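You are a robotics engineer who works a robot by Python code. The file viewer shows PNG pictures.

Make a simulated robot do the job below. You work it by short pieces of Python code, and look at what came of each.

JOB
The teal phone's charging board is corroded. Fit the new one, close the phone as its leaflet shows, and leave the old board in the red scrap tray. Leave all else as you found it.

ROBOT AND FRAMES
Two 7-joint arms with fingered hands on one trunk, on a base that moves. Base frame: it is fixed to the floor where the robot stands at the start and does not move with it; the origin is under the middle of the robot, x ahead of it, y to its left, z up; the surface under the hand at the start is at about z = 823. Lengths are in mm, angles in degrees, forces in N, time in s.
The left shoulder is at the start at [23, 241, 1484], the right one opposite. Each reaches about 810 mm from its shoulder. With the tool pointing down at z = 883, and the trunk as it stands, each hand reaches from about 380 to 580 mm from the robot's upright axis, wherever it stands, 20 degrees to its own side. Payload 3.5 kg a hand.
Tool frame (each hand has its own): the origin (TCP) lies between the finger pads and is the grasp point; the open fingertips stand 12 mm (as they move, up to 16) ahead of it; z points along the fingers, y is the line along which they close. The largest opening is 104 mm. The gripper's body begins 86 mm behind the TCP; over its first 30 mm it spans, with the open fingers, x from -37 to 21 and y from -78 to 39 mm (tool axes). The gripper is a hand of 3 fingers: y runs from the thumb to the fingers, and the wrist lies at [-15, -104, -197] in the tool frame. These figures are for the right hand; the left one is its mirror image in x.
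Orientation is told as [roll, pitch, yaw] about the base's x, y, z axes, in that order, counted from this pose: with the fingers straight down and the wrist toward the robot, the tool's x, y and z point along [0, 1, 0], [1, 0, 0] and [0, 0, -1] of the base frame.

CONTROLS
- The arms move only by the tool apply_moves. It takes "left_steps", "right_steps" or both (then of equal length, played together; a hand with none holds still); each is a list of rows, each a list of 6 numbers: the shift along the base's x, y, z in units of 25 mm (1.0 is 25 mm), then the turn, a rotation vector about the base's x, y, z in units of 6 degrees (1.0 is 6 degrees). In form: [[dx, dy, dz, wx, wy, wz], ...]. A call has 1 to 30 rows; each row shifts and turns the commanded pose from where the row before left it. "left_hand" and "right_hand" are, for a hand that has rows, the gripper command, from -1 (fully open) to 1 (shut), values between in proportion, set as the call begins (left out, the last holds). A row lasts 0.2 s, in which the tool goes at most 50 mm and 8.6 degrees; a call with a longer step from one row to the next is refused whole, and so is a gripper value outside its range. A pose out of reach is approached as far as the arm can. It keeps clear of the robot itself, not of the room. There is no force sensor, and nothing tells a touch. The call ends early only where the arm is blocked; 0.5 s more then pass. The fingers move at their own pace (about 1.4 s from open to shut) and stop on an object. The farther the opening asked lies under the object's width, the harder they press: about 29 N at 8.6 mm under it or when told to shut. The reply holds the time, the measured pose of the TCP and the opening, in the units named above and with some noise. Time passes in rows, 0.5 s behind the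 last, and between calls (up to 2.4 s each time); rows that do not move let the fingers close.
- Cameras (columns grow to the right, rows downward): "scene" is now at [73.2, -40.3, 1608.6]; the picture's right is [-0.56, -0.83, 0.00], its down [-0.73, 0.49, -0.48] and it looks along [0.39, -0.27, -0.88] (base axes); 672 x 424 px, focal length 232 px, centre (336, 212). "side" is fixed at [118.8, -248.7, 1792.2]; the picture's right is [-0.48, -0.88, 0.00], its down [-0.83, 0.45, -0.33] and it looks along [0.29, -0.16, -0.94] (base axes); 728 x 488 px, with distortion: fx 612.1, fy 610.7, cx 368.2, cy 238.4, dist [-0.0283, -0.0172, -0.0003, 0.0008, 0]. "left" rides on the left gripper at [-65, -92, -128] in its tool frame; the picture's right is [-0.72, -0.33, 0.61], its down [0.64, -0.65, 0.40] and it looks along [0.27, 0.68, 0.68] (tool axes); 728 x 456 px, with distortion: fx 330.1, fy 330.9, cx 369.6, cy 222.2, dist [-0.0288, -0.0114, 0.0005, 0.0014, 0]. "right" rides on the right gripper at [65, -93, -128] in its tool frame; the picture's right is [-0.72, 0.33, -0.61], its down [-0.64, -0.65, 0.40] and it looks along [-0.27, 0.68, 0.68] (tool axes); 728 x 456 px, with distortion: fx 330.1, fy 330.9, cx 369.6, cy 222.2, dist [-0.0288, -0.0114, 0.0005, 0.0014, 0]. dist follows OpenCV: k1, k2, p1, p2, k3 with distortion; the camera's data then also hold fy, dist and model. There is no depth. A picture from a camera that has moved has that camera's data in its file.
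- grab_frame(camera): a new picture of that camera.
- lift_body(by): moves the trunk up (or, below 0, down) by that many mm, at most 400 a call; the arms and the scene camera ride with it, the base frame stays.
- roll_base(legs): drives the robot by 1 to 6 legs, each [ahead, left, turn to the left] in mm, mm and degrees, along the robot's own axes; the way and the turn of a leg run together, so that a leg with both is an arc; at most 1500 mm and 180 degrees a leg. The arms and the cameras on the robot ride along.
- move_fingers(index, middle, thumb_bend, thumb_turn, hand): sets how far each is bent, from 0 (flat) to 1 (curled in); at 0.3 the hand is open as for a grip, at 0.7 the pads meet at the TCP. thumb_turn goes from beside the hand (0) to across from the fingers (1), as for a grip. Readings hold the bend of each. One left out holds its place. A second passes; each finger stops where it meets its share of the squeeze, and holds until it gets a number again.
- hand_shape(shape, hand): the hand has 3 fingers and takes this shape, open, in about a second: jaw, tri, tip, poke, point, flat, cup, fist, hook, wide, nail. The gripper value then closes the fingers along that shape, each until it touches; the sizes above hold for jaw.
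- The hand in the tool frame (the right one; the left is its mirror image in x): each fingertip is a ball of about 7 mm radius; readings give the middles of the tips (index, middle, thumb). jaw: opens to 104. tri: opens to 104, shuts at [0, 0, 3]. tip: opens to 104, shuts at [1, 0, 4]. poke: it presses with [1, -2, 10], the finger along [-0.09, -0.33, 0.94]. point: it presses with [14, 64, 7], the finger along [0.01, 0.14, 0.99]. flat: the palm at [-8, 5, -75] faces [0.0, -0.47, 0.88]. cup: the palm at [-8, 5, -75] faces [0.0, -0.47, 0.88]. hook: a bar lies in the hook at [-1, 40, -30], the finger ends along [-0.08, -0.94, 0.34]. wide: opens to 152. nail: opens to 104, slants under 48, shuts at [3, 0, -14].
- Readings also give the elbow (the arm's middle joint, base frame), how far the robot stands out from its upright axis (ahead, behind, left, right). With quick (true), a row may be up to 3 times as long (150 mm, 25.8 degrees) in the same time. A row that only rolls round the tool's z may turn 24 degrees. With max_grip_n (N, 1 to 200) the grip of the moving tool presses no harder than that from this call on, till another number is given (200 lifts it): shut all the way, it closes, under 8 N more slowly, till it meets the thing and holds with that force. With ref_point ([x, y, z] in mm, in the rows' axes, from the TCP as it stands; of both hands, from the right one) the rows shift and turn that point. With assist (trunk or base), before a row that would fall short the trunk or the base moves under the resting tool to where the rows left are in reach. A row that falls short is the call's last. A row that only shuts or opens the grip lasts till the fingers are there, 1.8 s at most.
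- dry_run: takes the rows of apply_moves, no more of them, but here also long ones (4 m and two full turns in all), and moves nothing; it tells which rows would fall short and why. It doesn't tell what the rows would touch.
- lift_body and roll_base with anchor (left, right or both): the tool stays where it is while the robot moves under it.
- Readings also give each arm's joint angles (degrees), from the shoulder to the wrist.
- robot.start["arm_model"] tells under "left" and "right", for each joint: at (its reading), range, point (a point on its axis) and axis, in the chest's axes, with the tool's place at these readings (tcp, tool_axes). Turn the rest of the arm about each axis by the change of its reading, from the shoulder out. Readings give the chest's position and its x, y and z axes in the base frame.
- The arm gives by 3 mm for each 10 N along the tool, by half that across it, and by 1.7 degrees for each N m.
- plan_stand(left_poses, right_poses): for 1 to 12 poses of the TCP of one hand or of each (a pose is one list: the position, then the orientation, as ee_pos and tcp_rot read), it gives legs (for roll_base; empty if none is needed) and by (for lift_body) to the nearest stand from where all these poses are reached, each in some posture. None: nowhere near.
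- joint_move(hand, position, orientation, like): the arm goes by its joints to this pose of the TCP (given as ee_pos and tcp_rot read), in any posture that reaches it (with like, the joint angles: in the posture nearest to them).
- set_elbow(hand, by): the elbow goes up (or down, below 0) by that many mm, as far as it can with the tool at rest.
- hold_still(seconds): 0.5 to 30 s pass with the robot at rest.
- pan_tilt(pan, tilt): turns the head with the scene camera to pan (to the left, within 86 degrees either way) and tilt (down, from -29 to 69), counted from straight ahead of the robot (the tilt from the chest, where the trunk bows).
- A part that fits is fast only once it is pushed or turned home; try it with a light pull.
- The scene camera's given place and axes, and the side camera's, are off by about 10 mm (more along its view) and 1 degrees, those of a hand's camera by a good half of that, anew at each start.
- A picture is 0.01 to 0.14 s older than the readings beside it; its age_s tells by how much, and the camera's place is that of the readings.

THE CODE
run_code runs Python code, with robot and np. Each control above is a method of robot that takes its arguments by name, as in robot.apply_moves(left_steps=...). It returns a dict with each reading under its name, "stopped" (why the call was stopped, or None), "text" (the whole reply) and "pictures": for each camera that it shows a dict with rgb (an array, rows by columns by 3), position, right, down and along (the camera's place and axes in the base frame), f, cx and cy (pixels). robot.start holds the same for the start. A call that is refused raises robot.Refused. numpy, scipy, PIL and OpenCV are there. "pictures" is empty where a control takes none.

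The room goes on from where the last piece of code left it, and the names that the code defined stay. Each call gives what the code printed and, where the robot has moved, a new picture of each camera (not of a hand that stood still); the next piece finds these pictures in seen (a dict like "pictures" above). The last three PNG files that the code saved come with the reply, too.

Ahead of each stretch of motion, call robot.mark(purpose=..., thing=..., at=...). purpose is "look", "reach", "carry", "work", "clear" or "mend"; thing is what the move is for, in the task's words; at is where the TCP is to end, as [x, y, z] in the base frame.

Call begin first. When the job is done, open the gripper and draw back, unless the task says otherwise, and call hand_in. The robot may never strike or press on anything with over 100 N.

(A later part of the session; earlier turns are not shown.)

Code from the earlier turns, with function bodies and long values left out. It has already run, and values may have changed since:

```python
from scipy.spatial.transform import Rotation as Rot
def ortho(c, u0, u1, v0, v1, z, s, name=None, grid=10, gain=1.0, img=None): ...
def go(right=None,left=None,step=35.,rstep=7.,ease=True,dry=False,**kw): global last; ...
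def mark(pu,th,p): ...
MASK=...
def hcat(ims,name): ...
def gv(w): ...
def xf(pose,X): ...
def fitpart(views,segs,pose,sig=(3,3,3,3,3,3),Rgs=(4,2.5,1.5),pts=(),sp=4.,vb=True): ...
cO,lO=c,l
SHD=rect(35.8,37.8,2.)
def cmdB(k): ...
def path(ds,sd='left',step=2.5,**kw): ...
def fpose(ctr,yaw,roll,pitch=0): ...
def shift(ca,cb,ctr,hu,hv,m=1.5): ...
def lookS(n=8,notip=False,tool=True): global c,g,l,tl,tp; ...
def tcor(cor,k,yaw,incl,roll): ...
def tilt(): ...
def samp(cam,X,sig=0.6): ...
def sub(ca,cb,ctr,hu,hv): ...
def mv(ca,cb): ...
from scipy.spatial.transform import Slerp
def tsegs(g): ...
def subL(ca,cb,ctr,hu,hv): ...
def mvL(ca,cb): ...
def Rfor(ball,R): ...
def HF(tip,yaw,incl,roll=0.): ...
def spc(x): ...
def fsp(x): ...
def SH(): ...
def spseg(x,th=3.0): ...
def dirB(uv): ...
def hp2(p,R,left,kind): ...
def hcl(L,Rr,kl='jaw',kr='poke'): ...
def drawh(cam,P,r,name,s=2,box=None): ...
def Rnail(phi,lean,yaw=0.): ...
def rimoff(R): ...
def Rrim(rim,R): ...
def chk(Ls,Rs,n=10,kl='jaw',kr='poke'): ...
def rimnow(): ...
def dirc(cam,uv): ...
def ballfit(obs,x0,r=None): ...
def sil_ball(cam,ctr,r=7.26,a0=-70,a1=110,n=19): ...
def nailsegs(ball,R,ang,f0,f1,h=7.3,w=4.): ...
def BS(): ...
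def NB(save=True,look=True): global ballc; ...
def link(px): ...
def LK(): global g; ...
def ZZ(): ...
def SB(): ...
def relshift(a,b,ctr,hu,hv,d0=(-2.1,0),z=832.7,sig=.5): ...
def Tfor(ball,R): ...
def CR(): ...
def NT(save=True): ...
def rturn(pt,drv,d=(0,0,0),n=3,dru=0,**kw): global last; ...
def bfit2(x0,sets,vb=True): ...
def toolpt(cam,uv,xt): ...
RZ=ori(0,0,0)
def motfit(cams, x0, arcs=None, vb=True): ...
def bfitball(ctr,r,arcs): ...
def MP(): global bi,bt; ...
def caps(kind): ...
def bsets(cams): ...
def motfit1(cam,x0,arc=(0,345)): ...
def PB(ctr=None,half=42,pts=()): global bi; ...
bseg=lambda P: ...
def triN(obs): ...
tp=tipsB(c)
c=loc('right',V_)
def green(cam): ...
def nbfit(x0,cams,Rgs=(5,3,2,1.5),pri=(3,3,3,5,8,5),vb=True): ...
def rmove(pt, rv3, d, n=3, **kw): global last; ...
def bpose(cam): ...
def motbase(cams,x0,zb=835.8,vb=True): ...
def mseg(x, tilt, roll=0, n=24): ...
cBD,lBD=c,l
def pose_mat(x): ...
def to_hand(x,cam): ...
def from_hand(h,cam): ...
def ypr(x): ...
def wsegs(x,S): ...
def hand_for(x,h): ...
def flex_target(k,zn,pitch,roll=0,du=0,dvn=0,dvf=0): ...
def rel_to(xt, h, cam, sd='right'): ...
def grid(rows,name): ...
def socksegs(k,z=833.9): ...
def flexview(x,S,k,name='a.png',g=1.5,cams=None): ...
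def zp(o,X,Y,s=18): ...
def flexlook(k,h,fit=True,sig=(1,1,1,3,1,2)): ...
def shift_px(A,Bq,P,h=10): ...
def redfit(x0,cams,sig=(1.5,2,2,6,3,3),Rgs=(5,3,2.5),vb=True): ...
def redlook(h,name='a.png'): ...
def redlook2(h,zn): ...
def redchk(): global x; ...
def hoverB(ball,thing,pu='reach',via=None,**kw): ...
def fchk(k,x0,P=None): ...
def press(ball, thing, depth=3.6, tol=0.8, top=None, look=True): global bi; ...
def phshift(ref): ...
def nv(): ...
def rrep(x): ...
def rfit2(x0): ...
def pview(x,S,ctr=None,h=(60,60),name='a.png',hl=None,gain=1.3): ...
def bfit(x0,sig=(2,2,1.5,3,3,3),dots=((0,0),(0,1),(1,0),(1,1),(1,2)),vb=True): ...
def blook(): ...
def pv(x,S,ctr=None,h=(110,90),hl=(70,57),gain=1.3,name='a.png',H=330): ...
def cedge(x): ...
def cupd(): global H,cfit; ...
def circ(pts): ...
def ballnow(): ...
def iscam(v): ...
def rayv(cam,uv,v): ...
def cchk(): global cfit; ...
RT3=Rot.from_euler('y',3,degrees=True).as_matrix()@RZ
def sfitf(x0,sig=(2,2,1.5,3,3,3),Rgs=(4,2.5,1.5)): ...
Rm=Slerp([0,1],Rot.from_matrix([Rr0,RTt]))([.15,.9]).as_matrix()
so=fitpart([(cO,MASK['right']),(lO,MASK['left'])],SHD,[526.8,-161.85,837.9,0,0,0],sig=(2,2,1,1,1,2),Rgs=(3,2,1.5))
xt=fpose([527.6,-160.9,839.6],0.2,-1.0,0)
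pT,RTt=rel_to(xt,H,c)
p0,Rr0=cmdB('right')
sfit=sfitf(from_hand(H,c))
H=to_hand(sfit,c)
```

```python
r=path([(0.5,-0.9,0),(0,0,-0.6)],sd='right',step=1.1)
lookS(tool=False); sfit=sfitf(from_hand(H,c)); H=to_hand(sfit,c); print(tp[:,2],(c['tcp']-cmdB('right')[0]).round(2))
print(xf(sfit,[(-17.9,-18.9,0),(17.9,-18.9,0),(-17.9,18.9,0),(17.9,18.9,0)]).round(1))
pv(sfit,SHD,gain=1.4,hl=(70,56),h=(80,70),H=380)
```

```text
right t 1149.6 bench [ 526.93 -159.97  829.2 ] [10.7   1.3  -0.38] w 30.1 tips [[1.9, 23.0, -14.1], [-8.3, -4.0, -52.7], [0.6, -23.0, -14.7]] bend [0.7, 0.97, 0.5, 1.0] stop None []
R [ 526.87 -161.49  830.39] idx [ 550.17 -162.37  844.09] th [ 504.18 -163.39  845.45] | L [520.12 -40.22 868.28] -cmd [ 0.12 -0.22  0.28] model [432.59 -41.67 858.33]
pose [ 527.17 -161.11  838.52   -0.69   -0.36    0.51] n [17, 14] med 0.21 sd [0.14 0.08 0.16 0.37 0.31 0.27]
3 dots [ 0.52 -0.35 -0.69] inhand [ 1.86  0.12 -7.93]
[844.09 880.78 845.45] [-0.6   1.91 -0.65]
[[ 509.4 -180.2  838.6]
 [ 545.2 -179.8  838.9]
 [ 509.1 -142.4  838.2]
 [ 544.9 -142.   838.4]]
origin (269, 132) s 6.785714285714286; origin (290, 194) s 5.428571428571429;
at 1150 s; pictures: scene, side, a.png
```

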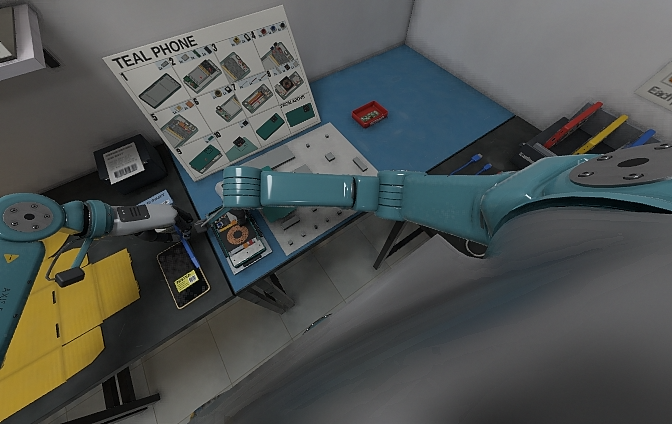

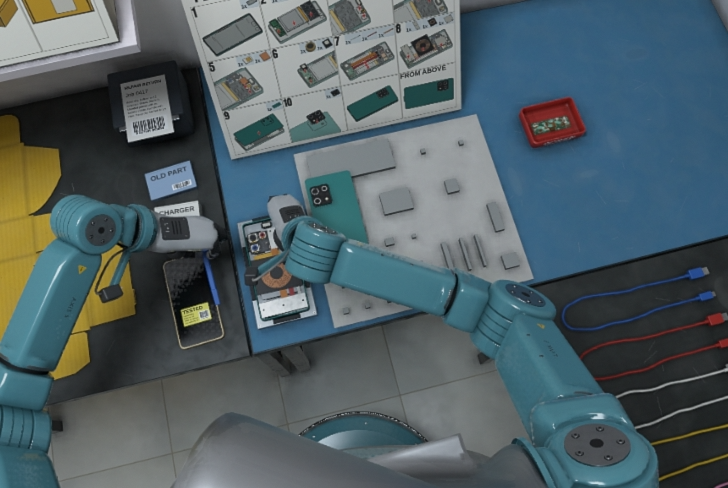

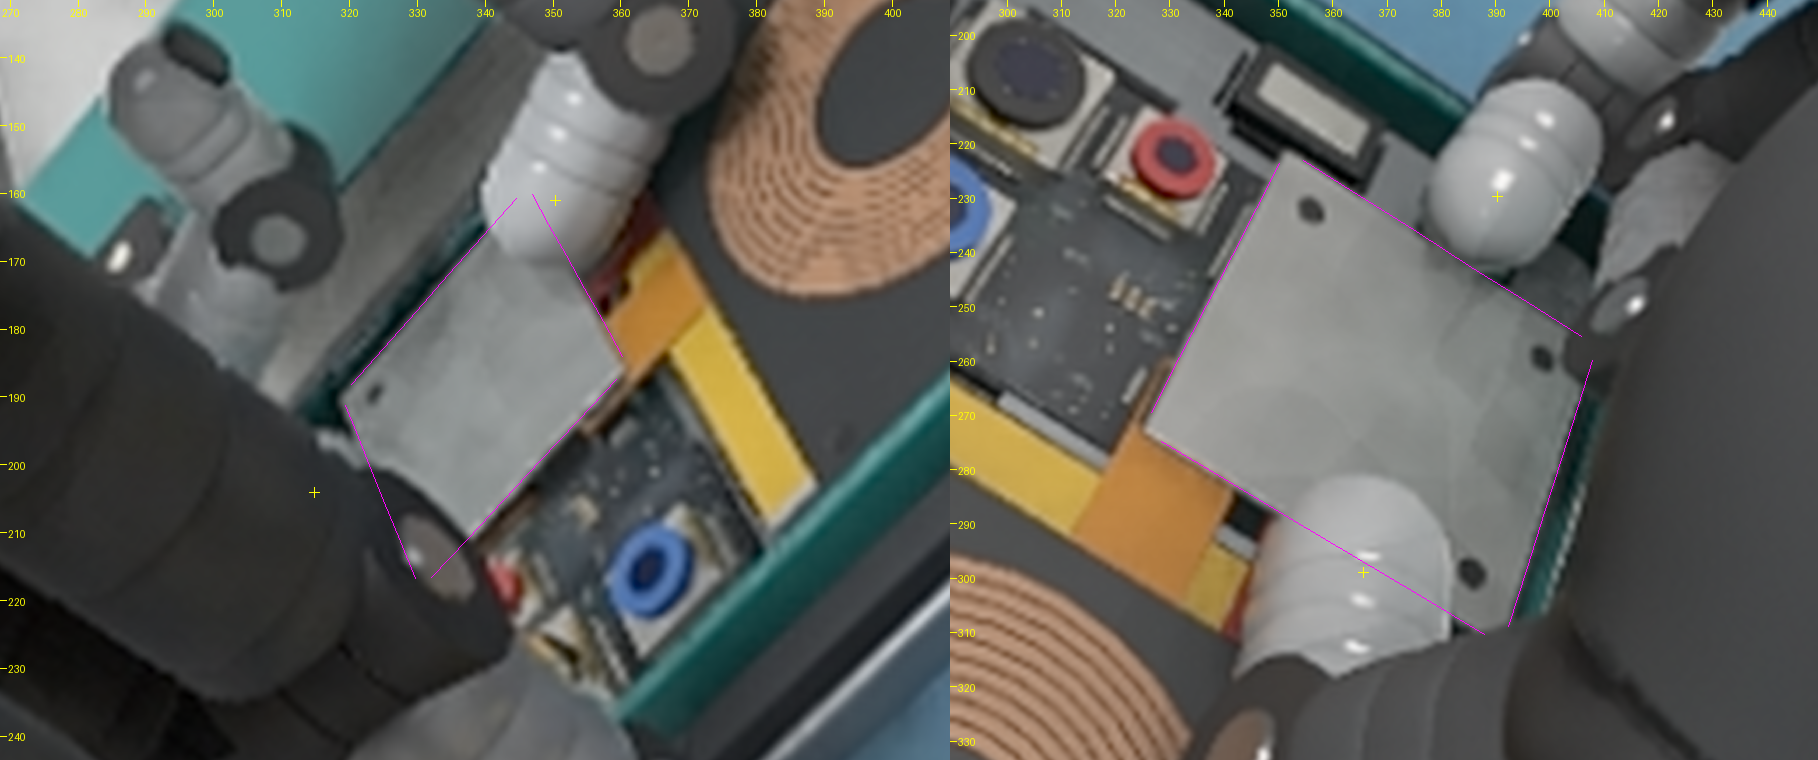

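```python
mark('clear','shield',[527,-163,841])
r=path([(0,-0.3,0),(0,0,1),(0,0,9.5)],sd='right',step=5,right_hand=gv(37),max_grip_n=200)
mark('work','shield',[527.5,-164,832])
r=go(right=[(np.array([527.3,-165,843.]),Rot.from_euler('xy',[4,2.5],degrees=True).as_matrix()@RZ),(np.array([527.3,-166,841.5]),RT3),(np.array([527.3,-166,837.]),RT3)],step=2,ease=False,right_hand=gv(9))
lookS(tool=False); sfit=sfitf(fpose([527.2,-161.2,838],0,0,0)); print(tp[[0,2]],(c['tcp']-cmdB('right')[0]).round(2))
print(xf(sfit,[(-17.9,-18.9,0),(17.9,-18.9,0),(-17.9,18.9,0),(17.9,18.9,0)]).round(1))
pv(sfit,SHD,gain=1.4,hl=(70,56),h=(80,70),H=380)
```

```text
right t 1150.6 bench [ 527.23 -160.72  839.9 ] [10.7   1.4  -0.38] w 36.8 tips [[1.5, 25.9, -13.0], [-8.3, -4.0, -52.7], [0.0, -26.2, -15.5]] bend [0.66, 0.97, 0.45, 1.0] stop None []
right t 1152.0 bench [ 526.35 -164.06  836.1 ] [ 0.1   3.1  -0.28] w 17.8 tips [[2.1, 15.5, -13.3], [-8.5, -3.0, -47.1], [2.6, -15.0, -15.0]] bend [0.73, 0.93, 0.5, 1.0] stop None []
R [ 526.92 -165.35  836.6 ] idx [ 543.14 -163.31  849.03] th [ 512.78 -162.61  852.39] | L [520.01 -40.43 867.9 ] -cmd [ 0.01 -0.43 -0.1 ] model [432.48 -41.88 857.98]
pose [ 527.9  -162.26  837.14   -3.66   -1.47   -1.35] n [15, 12] med 0.12 sd [0.16 0.14 0.21 0.48 0.42 0.39]
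0 dots [-1.3  -1.51 -3.65] inhand [ 3.1   0.93 -0.6 ]
[[ 543.14 -163.31  849.03]
 [ 512.78 -162.61  852.39]] [-0.38  0.65 -0.4 ]
[[ 509.6 -180.7  837.9]
 [ 545.3 -181.5  838.8]
 [ 510.5 -143.   835.5]
 [ 546.3 -143.8  836.4]]
origin (268, 132) s 6.785714285714286; origin (281, 196) s 5.428571428571429;
at 1152 s; pictures: scene, right, side, a.png
```

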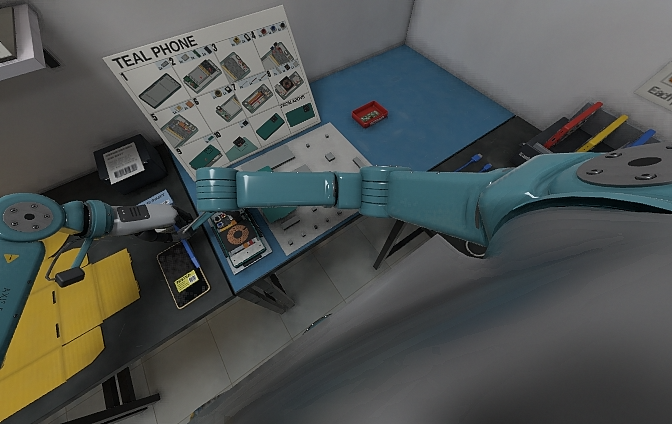

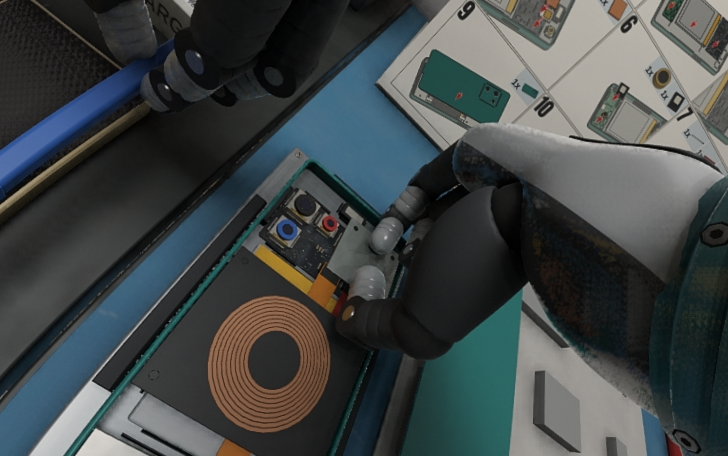

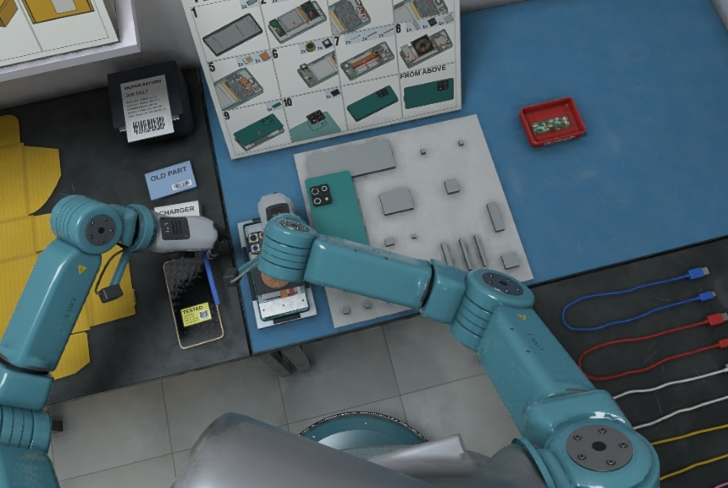

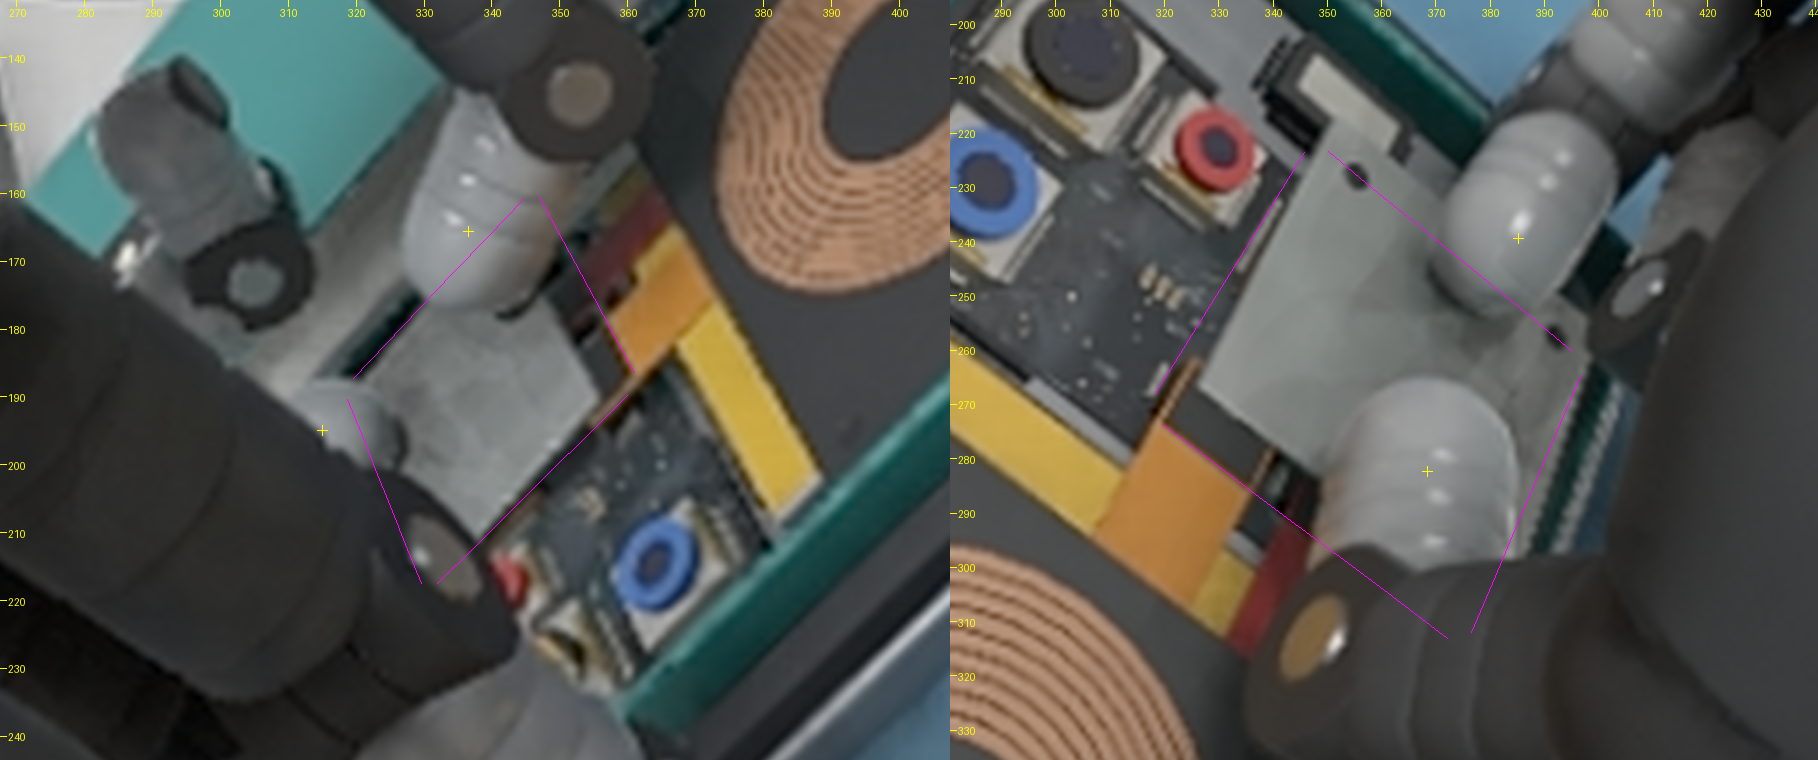

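```python
sfit=sfitf(fpose([532.7,-162,838.2],0,0,0),Rgs=(5,4,2.5,1.5))
print(xf(sfit,[(-17.9,-18.9,0),(17.9,-18.9,0),(-17.9,18.9,0),(17.9,18.9,0)]).round(1))
pv(sfit,SHD,gain=1.4,hl=(70,56),h=(80,70),H=380)
hcat([ortho(cO,535,570,-190,-135,837.5,12,gain=1.6),ortho(lO,535,570,-190,-135,837.5,12,gain=1.6) ,ortho(cBD,535,570,-190,-135,837.5,12,gain=1.6)],'b.png')
```

```text
pose [ 534.22 -164.07  834.82    4.34   -0.41    2.16] n [21, 12] med 0.14 sd [0.17 0.13 0.22 0.46 0.31 0.3 ]
3 dots [ 2.14 -0.49  4.33] inhand [1.34 7.37 1.37]
[[ 517.  -183.6  833.2]
 [ 552.8 -182.2  833.5]
 [ 515.6 -145.9  836.1]
 [ 551.4 -144.6  836.4]]
origin (265, 138) s 6.785714285714286; origin (285, 191) s 5.428571428571429;
at 1152 s; pictures: a.png, b.png
```

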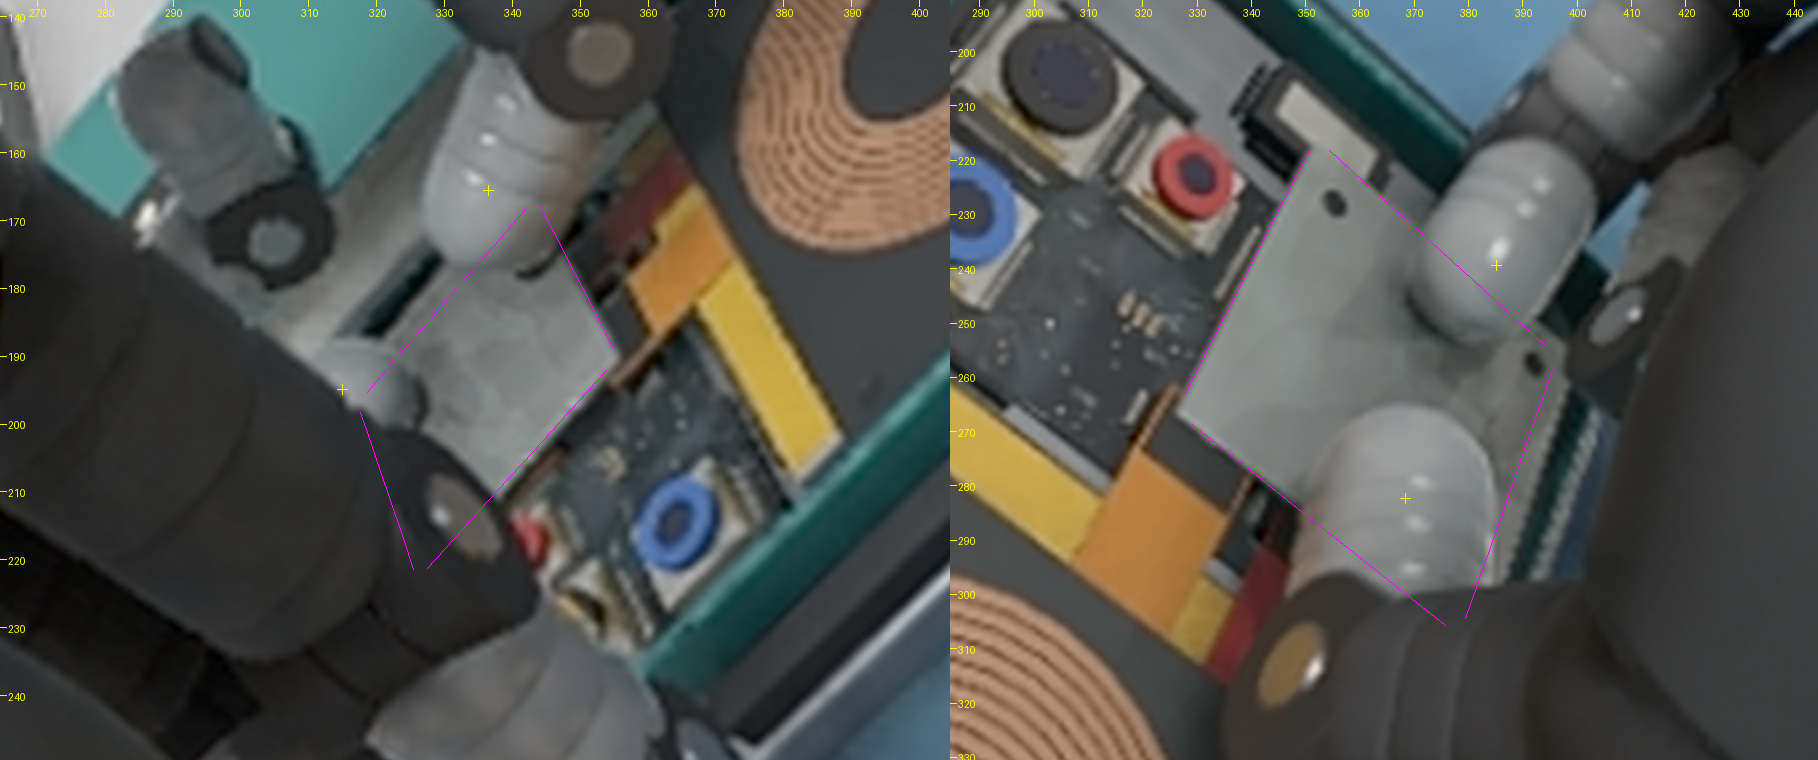

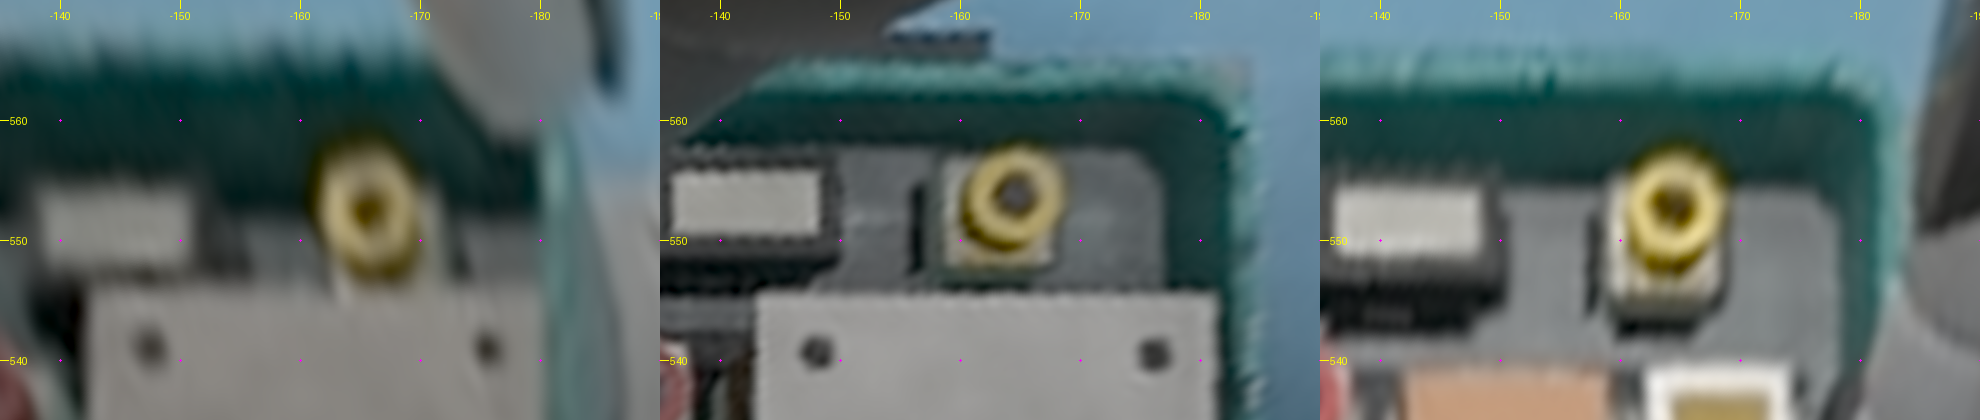

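```python
mark('mend','shield',[514,-156,843])
RT25=Rot.from_euler('y',2.5,degrees=True).as_matrix()@RZ
r=path([(0,0,9)],sd='right',step=9)
r=go(right=[(np.array([520,-160,850.]),RT25),(np.array([514.5,-156,850.]),RT25),(np.array([514.5,-156,848.]),RT25)],step=3,ease=False,right_hand=gv(62),max_grip_n=200)
def schk(x0,zs=.3):
    global sfit
    lookS(tool=False); sfit=sfitf(x0,sig=(2,2,zs,.7,.7,3),Rgs=(5,4,2.5,1.5)); print(tp[[0,2]],(c['tcp']-cmdB('right')[0]).round(2))
    print(xf(sfit,[(-17.9,-18.9,0),(17.9,-18.9,0),(-17.9,18.9,0),(17.9,18.9,0)]).round(1))
    pv(sfit,SHD,gain=1.4,hl=(70,56),h=(80,70),H=380)
schk(fpose([532.7,-162,838.2],0,0,0))
```

```text
right t 1152.9 bench [ 526.81 -163.42  843.4 ] [ 0.    3.1  -0.38] w 9.4 tips [[2.9, 12.3, -13.9], [-8.5, -3.0, -47.1], [2.7, -12.1, -14.9]] bend [0.74, 0.93, 0.5, 1.0] stop None []
right t 1154.8 bench [ 514.51 -154.47  845.5 ] [ 0.    2.3  -0.28] w 61.6 tips [[-0.1, 37.8, -3.0], [-8.5, -3.0, -47.1], [0.4, -39.6, -4.7]] bend [0.49, 0.93, 0.38, 1.0] stop None []
R [ 514.91 -154.29  847.4 ] idx [ 552.8  -154.62  848.83] th [ 475.54 -153.66  853.74] | L [520.01 -40.42 867.87] -cmd [ 0.01 -0.42 -0.13] model [432.47 -41.88 857.93]
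pose [ 532.39 -161.35  838.37   -0.91    0.83    1.55] n [22, 14] med 0.07 sd [0.13 0.12 0.16 0.34 0.24 0.29]
2 dots [ 1.54  0.84 -0.9 ] inhand [-6.96 17.88  8.29]
[[ 552.8  -154.62  848.83]
 [ 475.54 -153.66  853.74]] [ 0.41  1.71 -0.6 ]
[[ 515.  -180.7  838.9]
 [ 550.8 -179.8  838.4]
 [ 514.  -142.9  838.3]
 [ 549.8 -142.   837.8]]
origin (264, 136) s 6.785714285714286; origin (294, 190) s 5.428571428571429;
at 1155 s; pictures: scene, right, side, a.png
```

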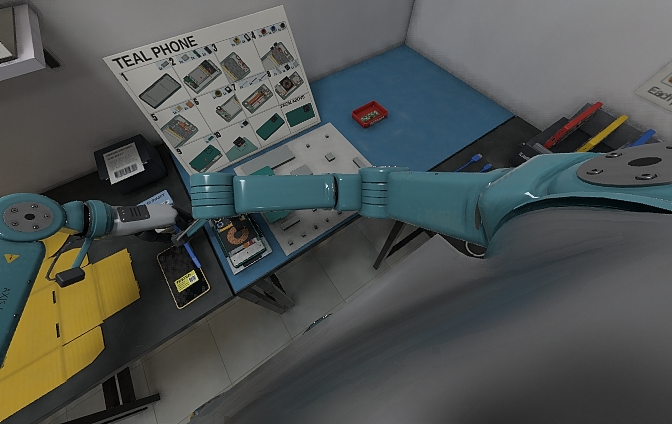

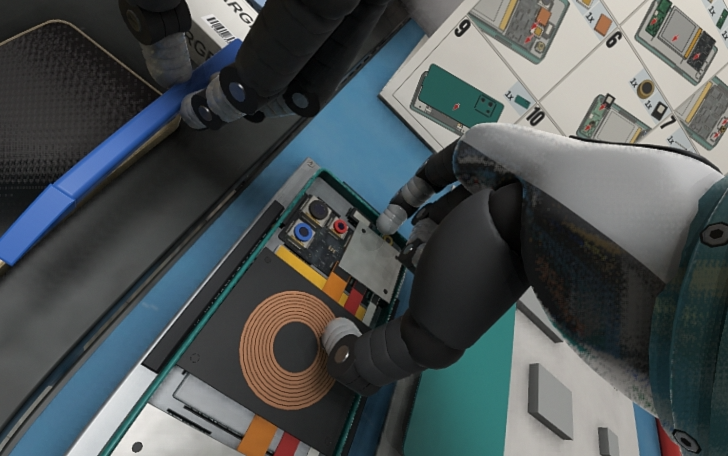

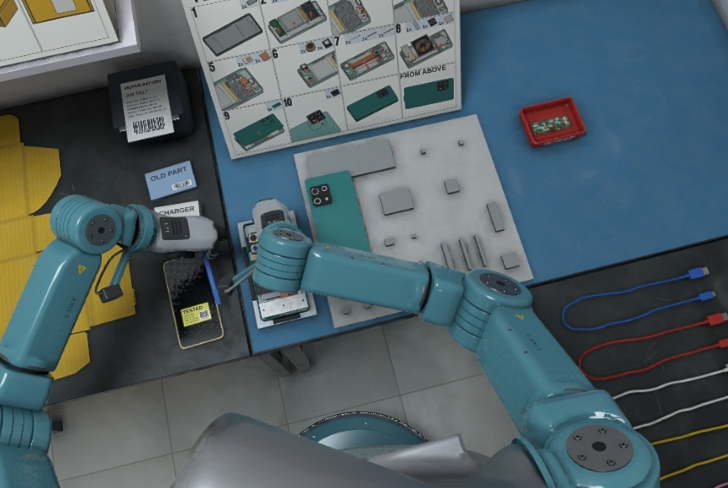

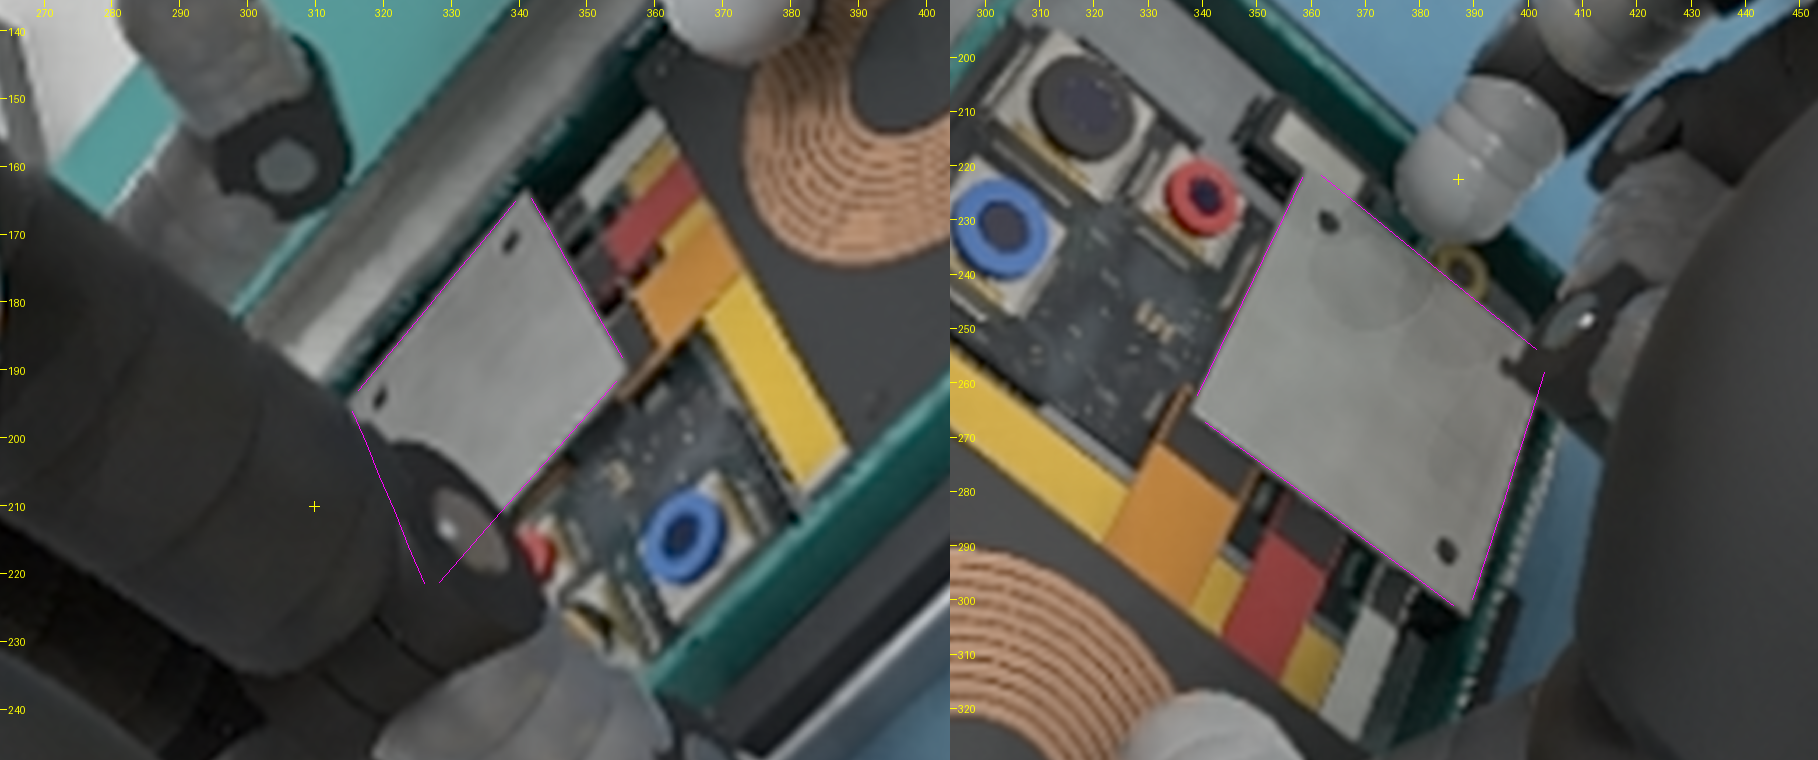

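```python
r=path([(0.2,-2.5,-1.5),(0,0,-2.3)],sd='right',step=2.6)
lookS(tool=False); print(tp[0],(c['tcp']-cmdB('right')[0]).round(2))
dz=float(np.clip(844.7-tp[0][2],-1.2,1.2))
r=path([(-0.8,0,dz),(-4.2,-0.3,0)],sd='right',step=1.1)
schk(fpose([529.5,-161.5,838.2],1.5,0,0))
```

```text
right t 1155.7 bench [ 515.26 -156.13  841.9 ] [ 0.1   2.3  -0.28] w 61.6 tips [[-0.1, 37.8, -3.0], [-8.5, -3.0, -47.1], [0.4, -39.6, -4.7]] bend [0.49, 0.93, 0.38, 1.0] stop None []
R [ 514.82 -156.82  843.06] idx [ 552.71 -157.08  844.5 ] th [ 475.45 -156.26  849.39] | L [520.03 -40.4  867.84] -cmd [ 0.03 -0.4  -0.16] model [432.49 -41.87 857.93]
[ 552.71 -157.08  844.5 ] [ 0.12  1.68 -1.14]
right t 1157.0 bench [ 510.05 -156.78  843.5 ] [ 0.    2.3  -0.28] w 61.6 tips [[-0.1, 37.8, -3.0], [-8.5, -3.0, -47.1], [0.4, -39.6, -4.7]] bend [0.49, 0.93, 0.38, 1.0] stop None []
R [ 510.14 -157.24  844.3 ] idx [ 548.03 -157.57  845.65] th [ 470.79 -156.61  850.73] | L [519.98 -40.43 867.89] -cmd [-0.02 -0.43 -0.11] model [432.45 -41.89 857.95]
pose [ 531.79 -161.2   838.87   -2.32    1.51    2.33] n [20, 14] med 0.12 sd [0.13 0.11 0.16 0.35 0.28 0.29]
3 dots [ 2.3   1.56 -2.29] inhand [-3.83 21.9   4.47]
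[[ 548.03 -157.57  845.65]
 [ 470.79 -156.61  850.73]] [ 0.44  1.56 -0.1 ]
[[ 514.7 -180.8  840.1]
 [ 550.5 -179.4  839.1]
 [ 513.1 -143.   838.6]
 [ 548.9 -141.6  837.6]]
origin (264, 136) s 6.785714285714286; origin (296, 180) s 5.428571428571429;
at 1157 s; pictures: scene, right, side, a.png
```

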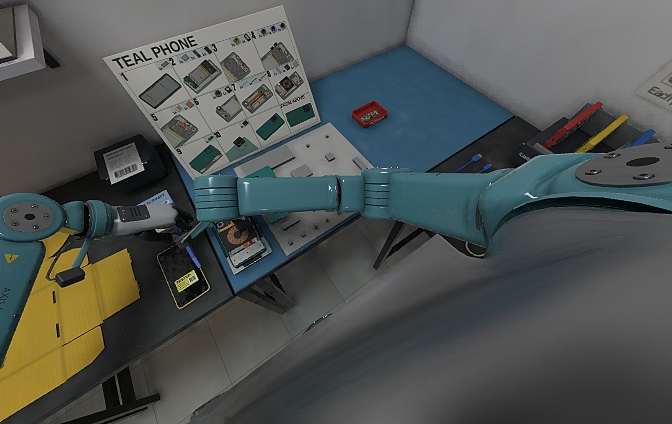

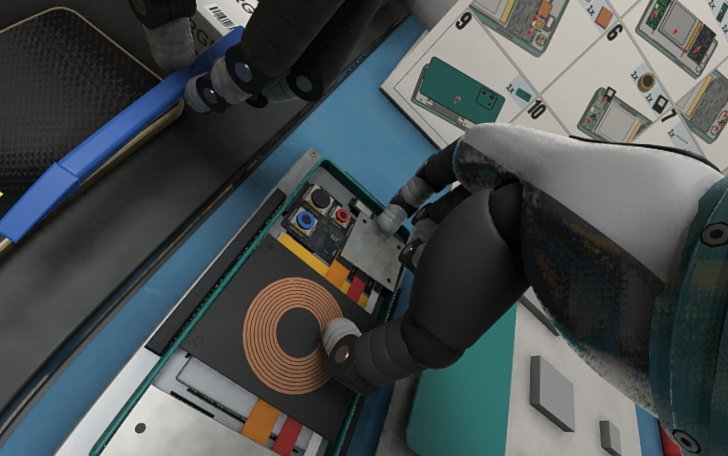

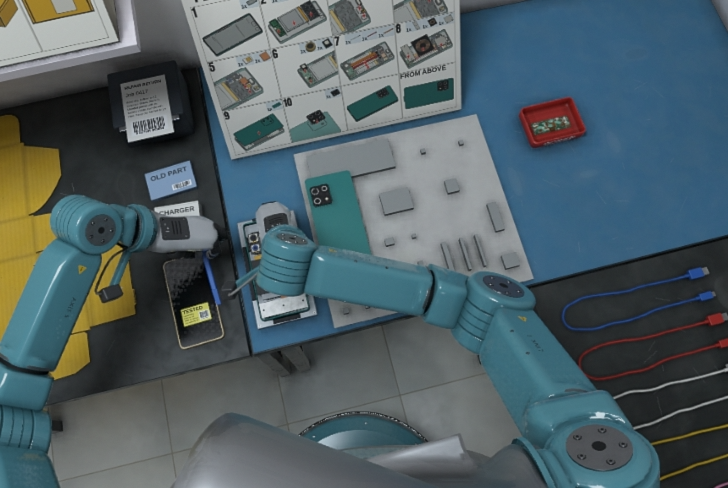

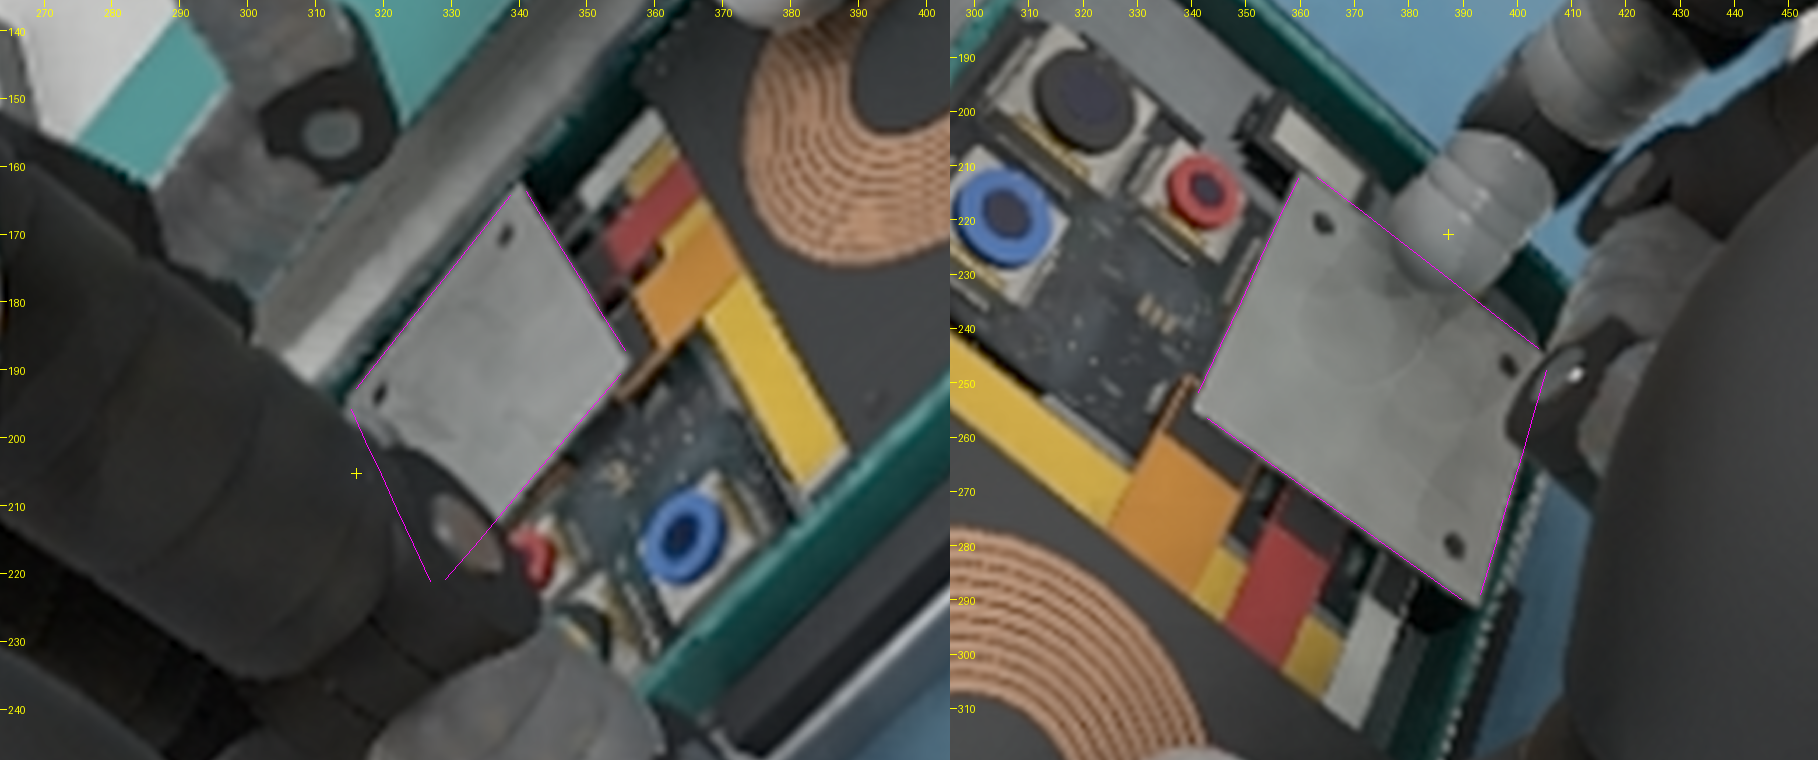

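```python
r=path([(-0.8,0,-0.4),(-2.2,-0.3,0)],sd='right',step=1.1)
schk(fpose([529.5,-161.3,838.5],2,-1,1),zs=.6)
```

```text
right t 1158.0 bench [ 507.17 -157.23  843.  ] [ 0.2   2.2  -0.18] w 61.5 tips [[0.4, 39.1, -3.6], [-8.5, -3.0, -47.1], [0.4, -39.6, -4.7]] bend [0.49, 0.93, 0.38, 1.0] stop None []
R [ 507.23 -156.99  843.99] idx [ 546.44 -156.83  846.05] th [ 467.85 -156.36  850.24] | L [519.97 -40.44 867.89] -cmd [-0.03 -0.44 -0.11] model [432.44 -41.9  857.95]
pose [ 531.76 -161.17  838.84   -2.77    0.88    2.34] n [19, 14] med 0.07 sd [0.14 0.12 0.18 0.34 0.32 0.29]
3 dots [ 2.32  0.93 -2.75] inhand [-4.05 24.74  4.17]
[[ 546.44 -156.83  846.05]
 [ 467.85 -156.36  850.24]] [ 0.53  2.11 -0.02]
[[ 514.7 -180.8  840. ]
 [ 550.4 -179.3  839.5]
 [ 513.1 -143.   838.2]
 [ 548.9 -141.6  837.6]]
origin (264, 136) s 6.785714285714286; origin (298, 176) s 5.428571428571429;
at 1158 s; pictures: scene, side, a.png
```

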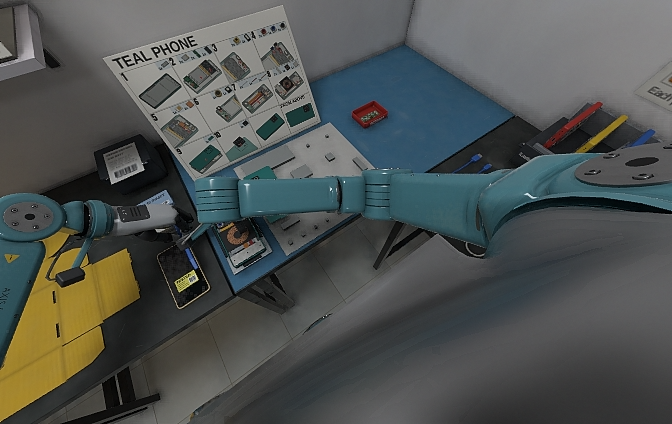

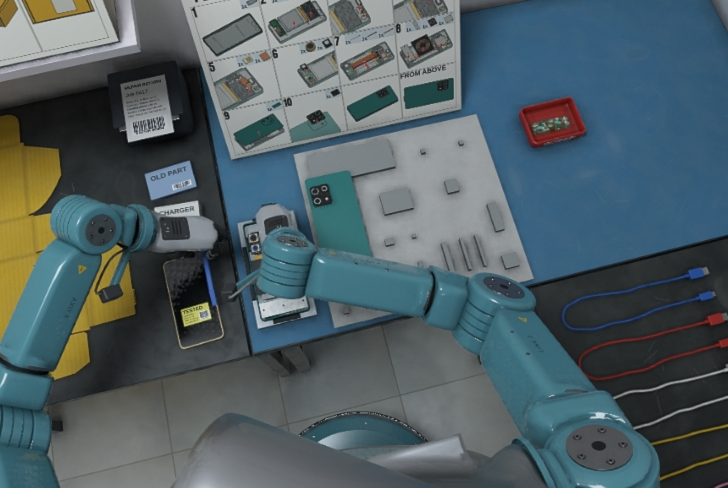

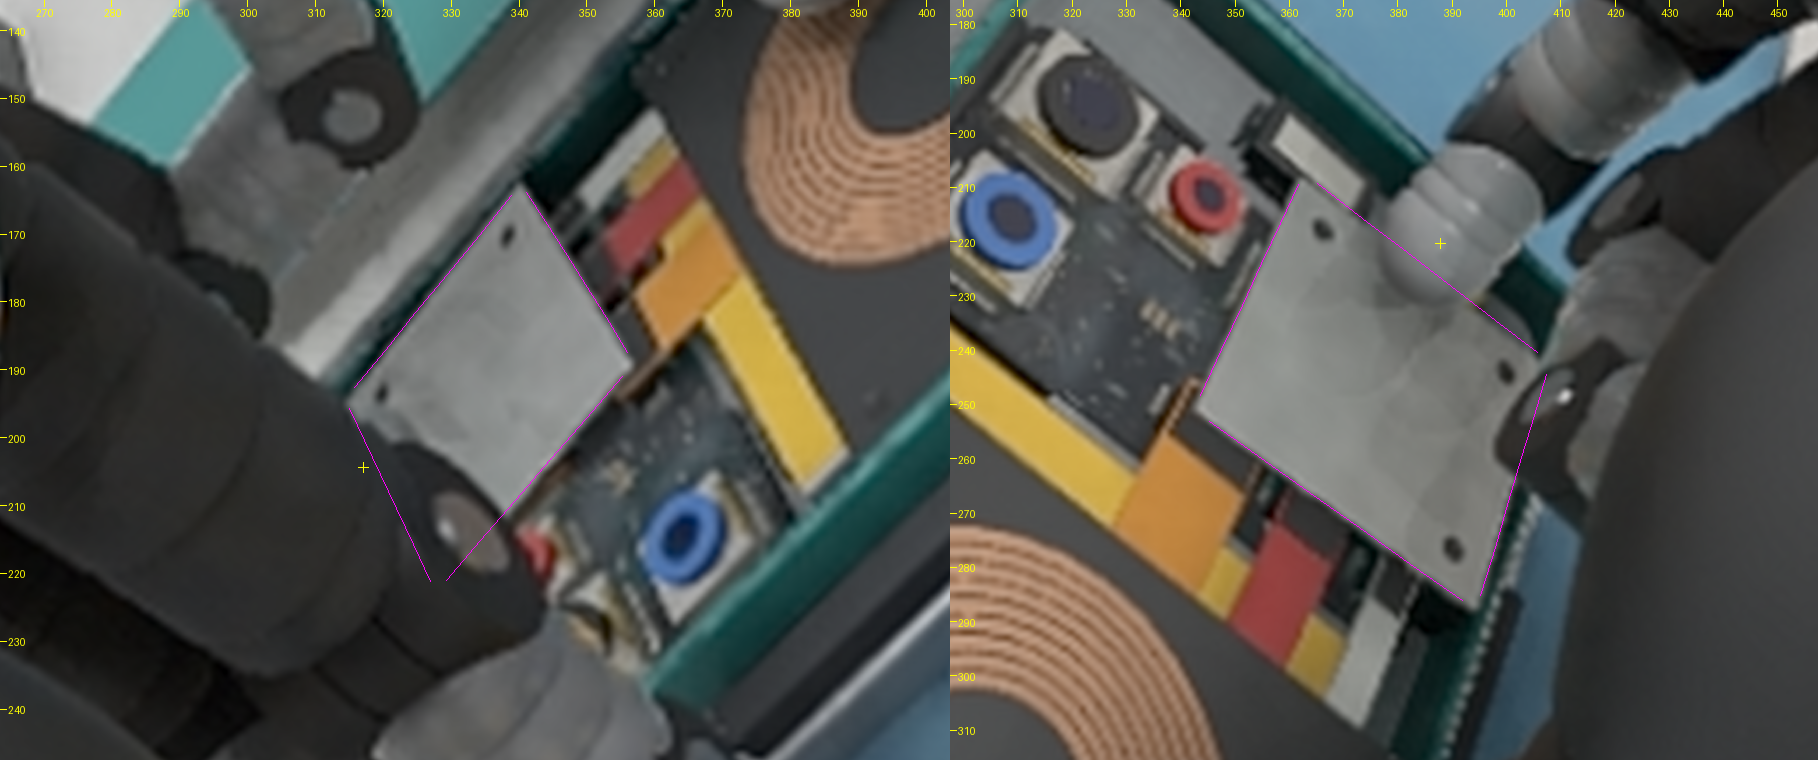

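```python
r=path([(1.5,0,1.5),(0,0,9)],sd='right',step=6)
r=go(right=[(np.array([499,-160,857.]),RT25),(np.array([490.5,-163,856.]),RT25),(np.array([490.5,-163,854.5]),RT25)],step=3.5,ease=False,right_hand=gv(76))
schk(fpose([532,-161.3,838.3],2,0,0))
```

```text
right t 1158.8 bench [ 507.67 -157.93  852.5 ] [ 0.1   2.4  -0.38] w 61.5 tips [[0.4, 37.7, -4.0], [-8.5, -3.0, -47.1], [0.4, -39.6, -4.7]] bend [0.49, 0.93, 0.38, 1.0] stop None []
right t 1160.3 bench [ 491.87 -161.18  853.4 ] [ 0.1   2.4  -0.28] w 78.2 tips [[0.0, 45.3, 4.0], [-8.5, -3.0, -47.1], [0.3, -46.0, 3.7]] bend [0.4, 0.93, 0.4, 0.99] stop None []
R [ 491.4  -160.68  853.94] idx [ 536.49 -160.93  848.06] th [ 445.29 -160.11  852.16] | L [520.04 -40.33 868.01] -cmd [ 0.04 -0.33  0.01] model [432.51 -41.78 858.08]
pose [ 531.81 -161.3   838.55   -0.93   -0.1     2.3 ] n [25, 14] med 0.12 sd [0.13 0.1  0.17 0.31 0.4  0.29]
3 dots [ 2.3  -0.08 -0.93] inhand [-0.42 41.02 13.69]
[[ 536.49 -160.93  848.06]
 [ 445.29 -160.11  852.16]] [ 0.9   2.32 -0.56]
[[ 514.7 -180.9  838.8]
 [ 550.5 -179.5  838.9]
 [ 513.2 -143.1  838.2]
 [ 548.9 -141.7  838.3]]
origin (264, 136) s 6.785714285714286; origin (292, 160) s 5.428571428571429;
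at 1160 s; pictures: scene, right, side, a.png
```

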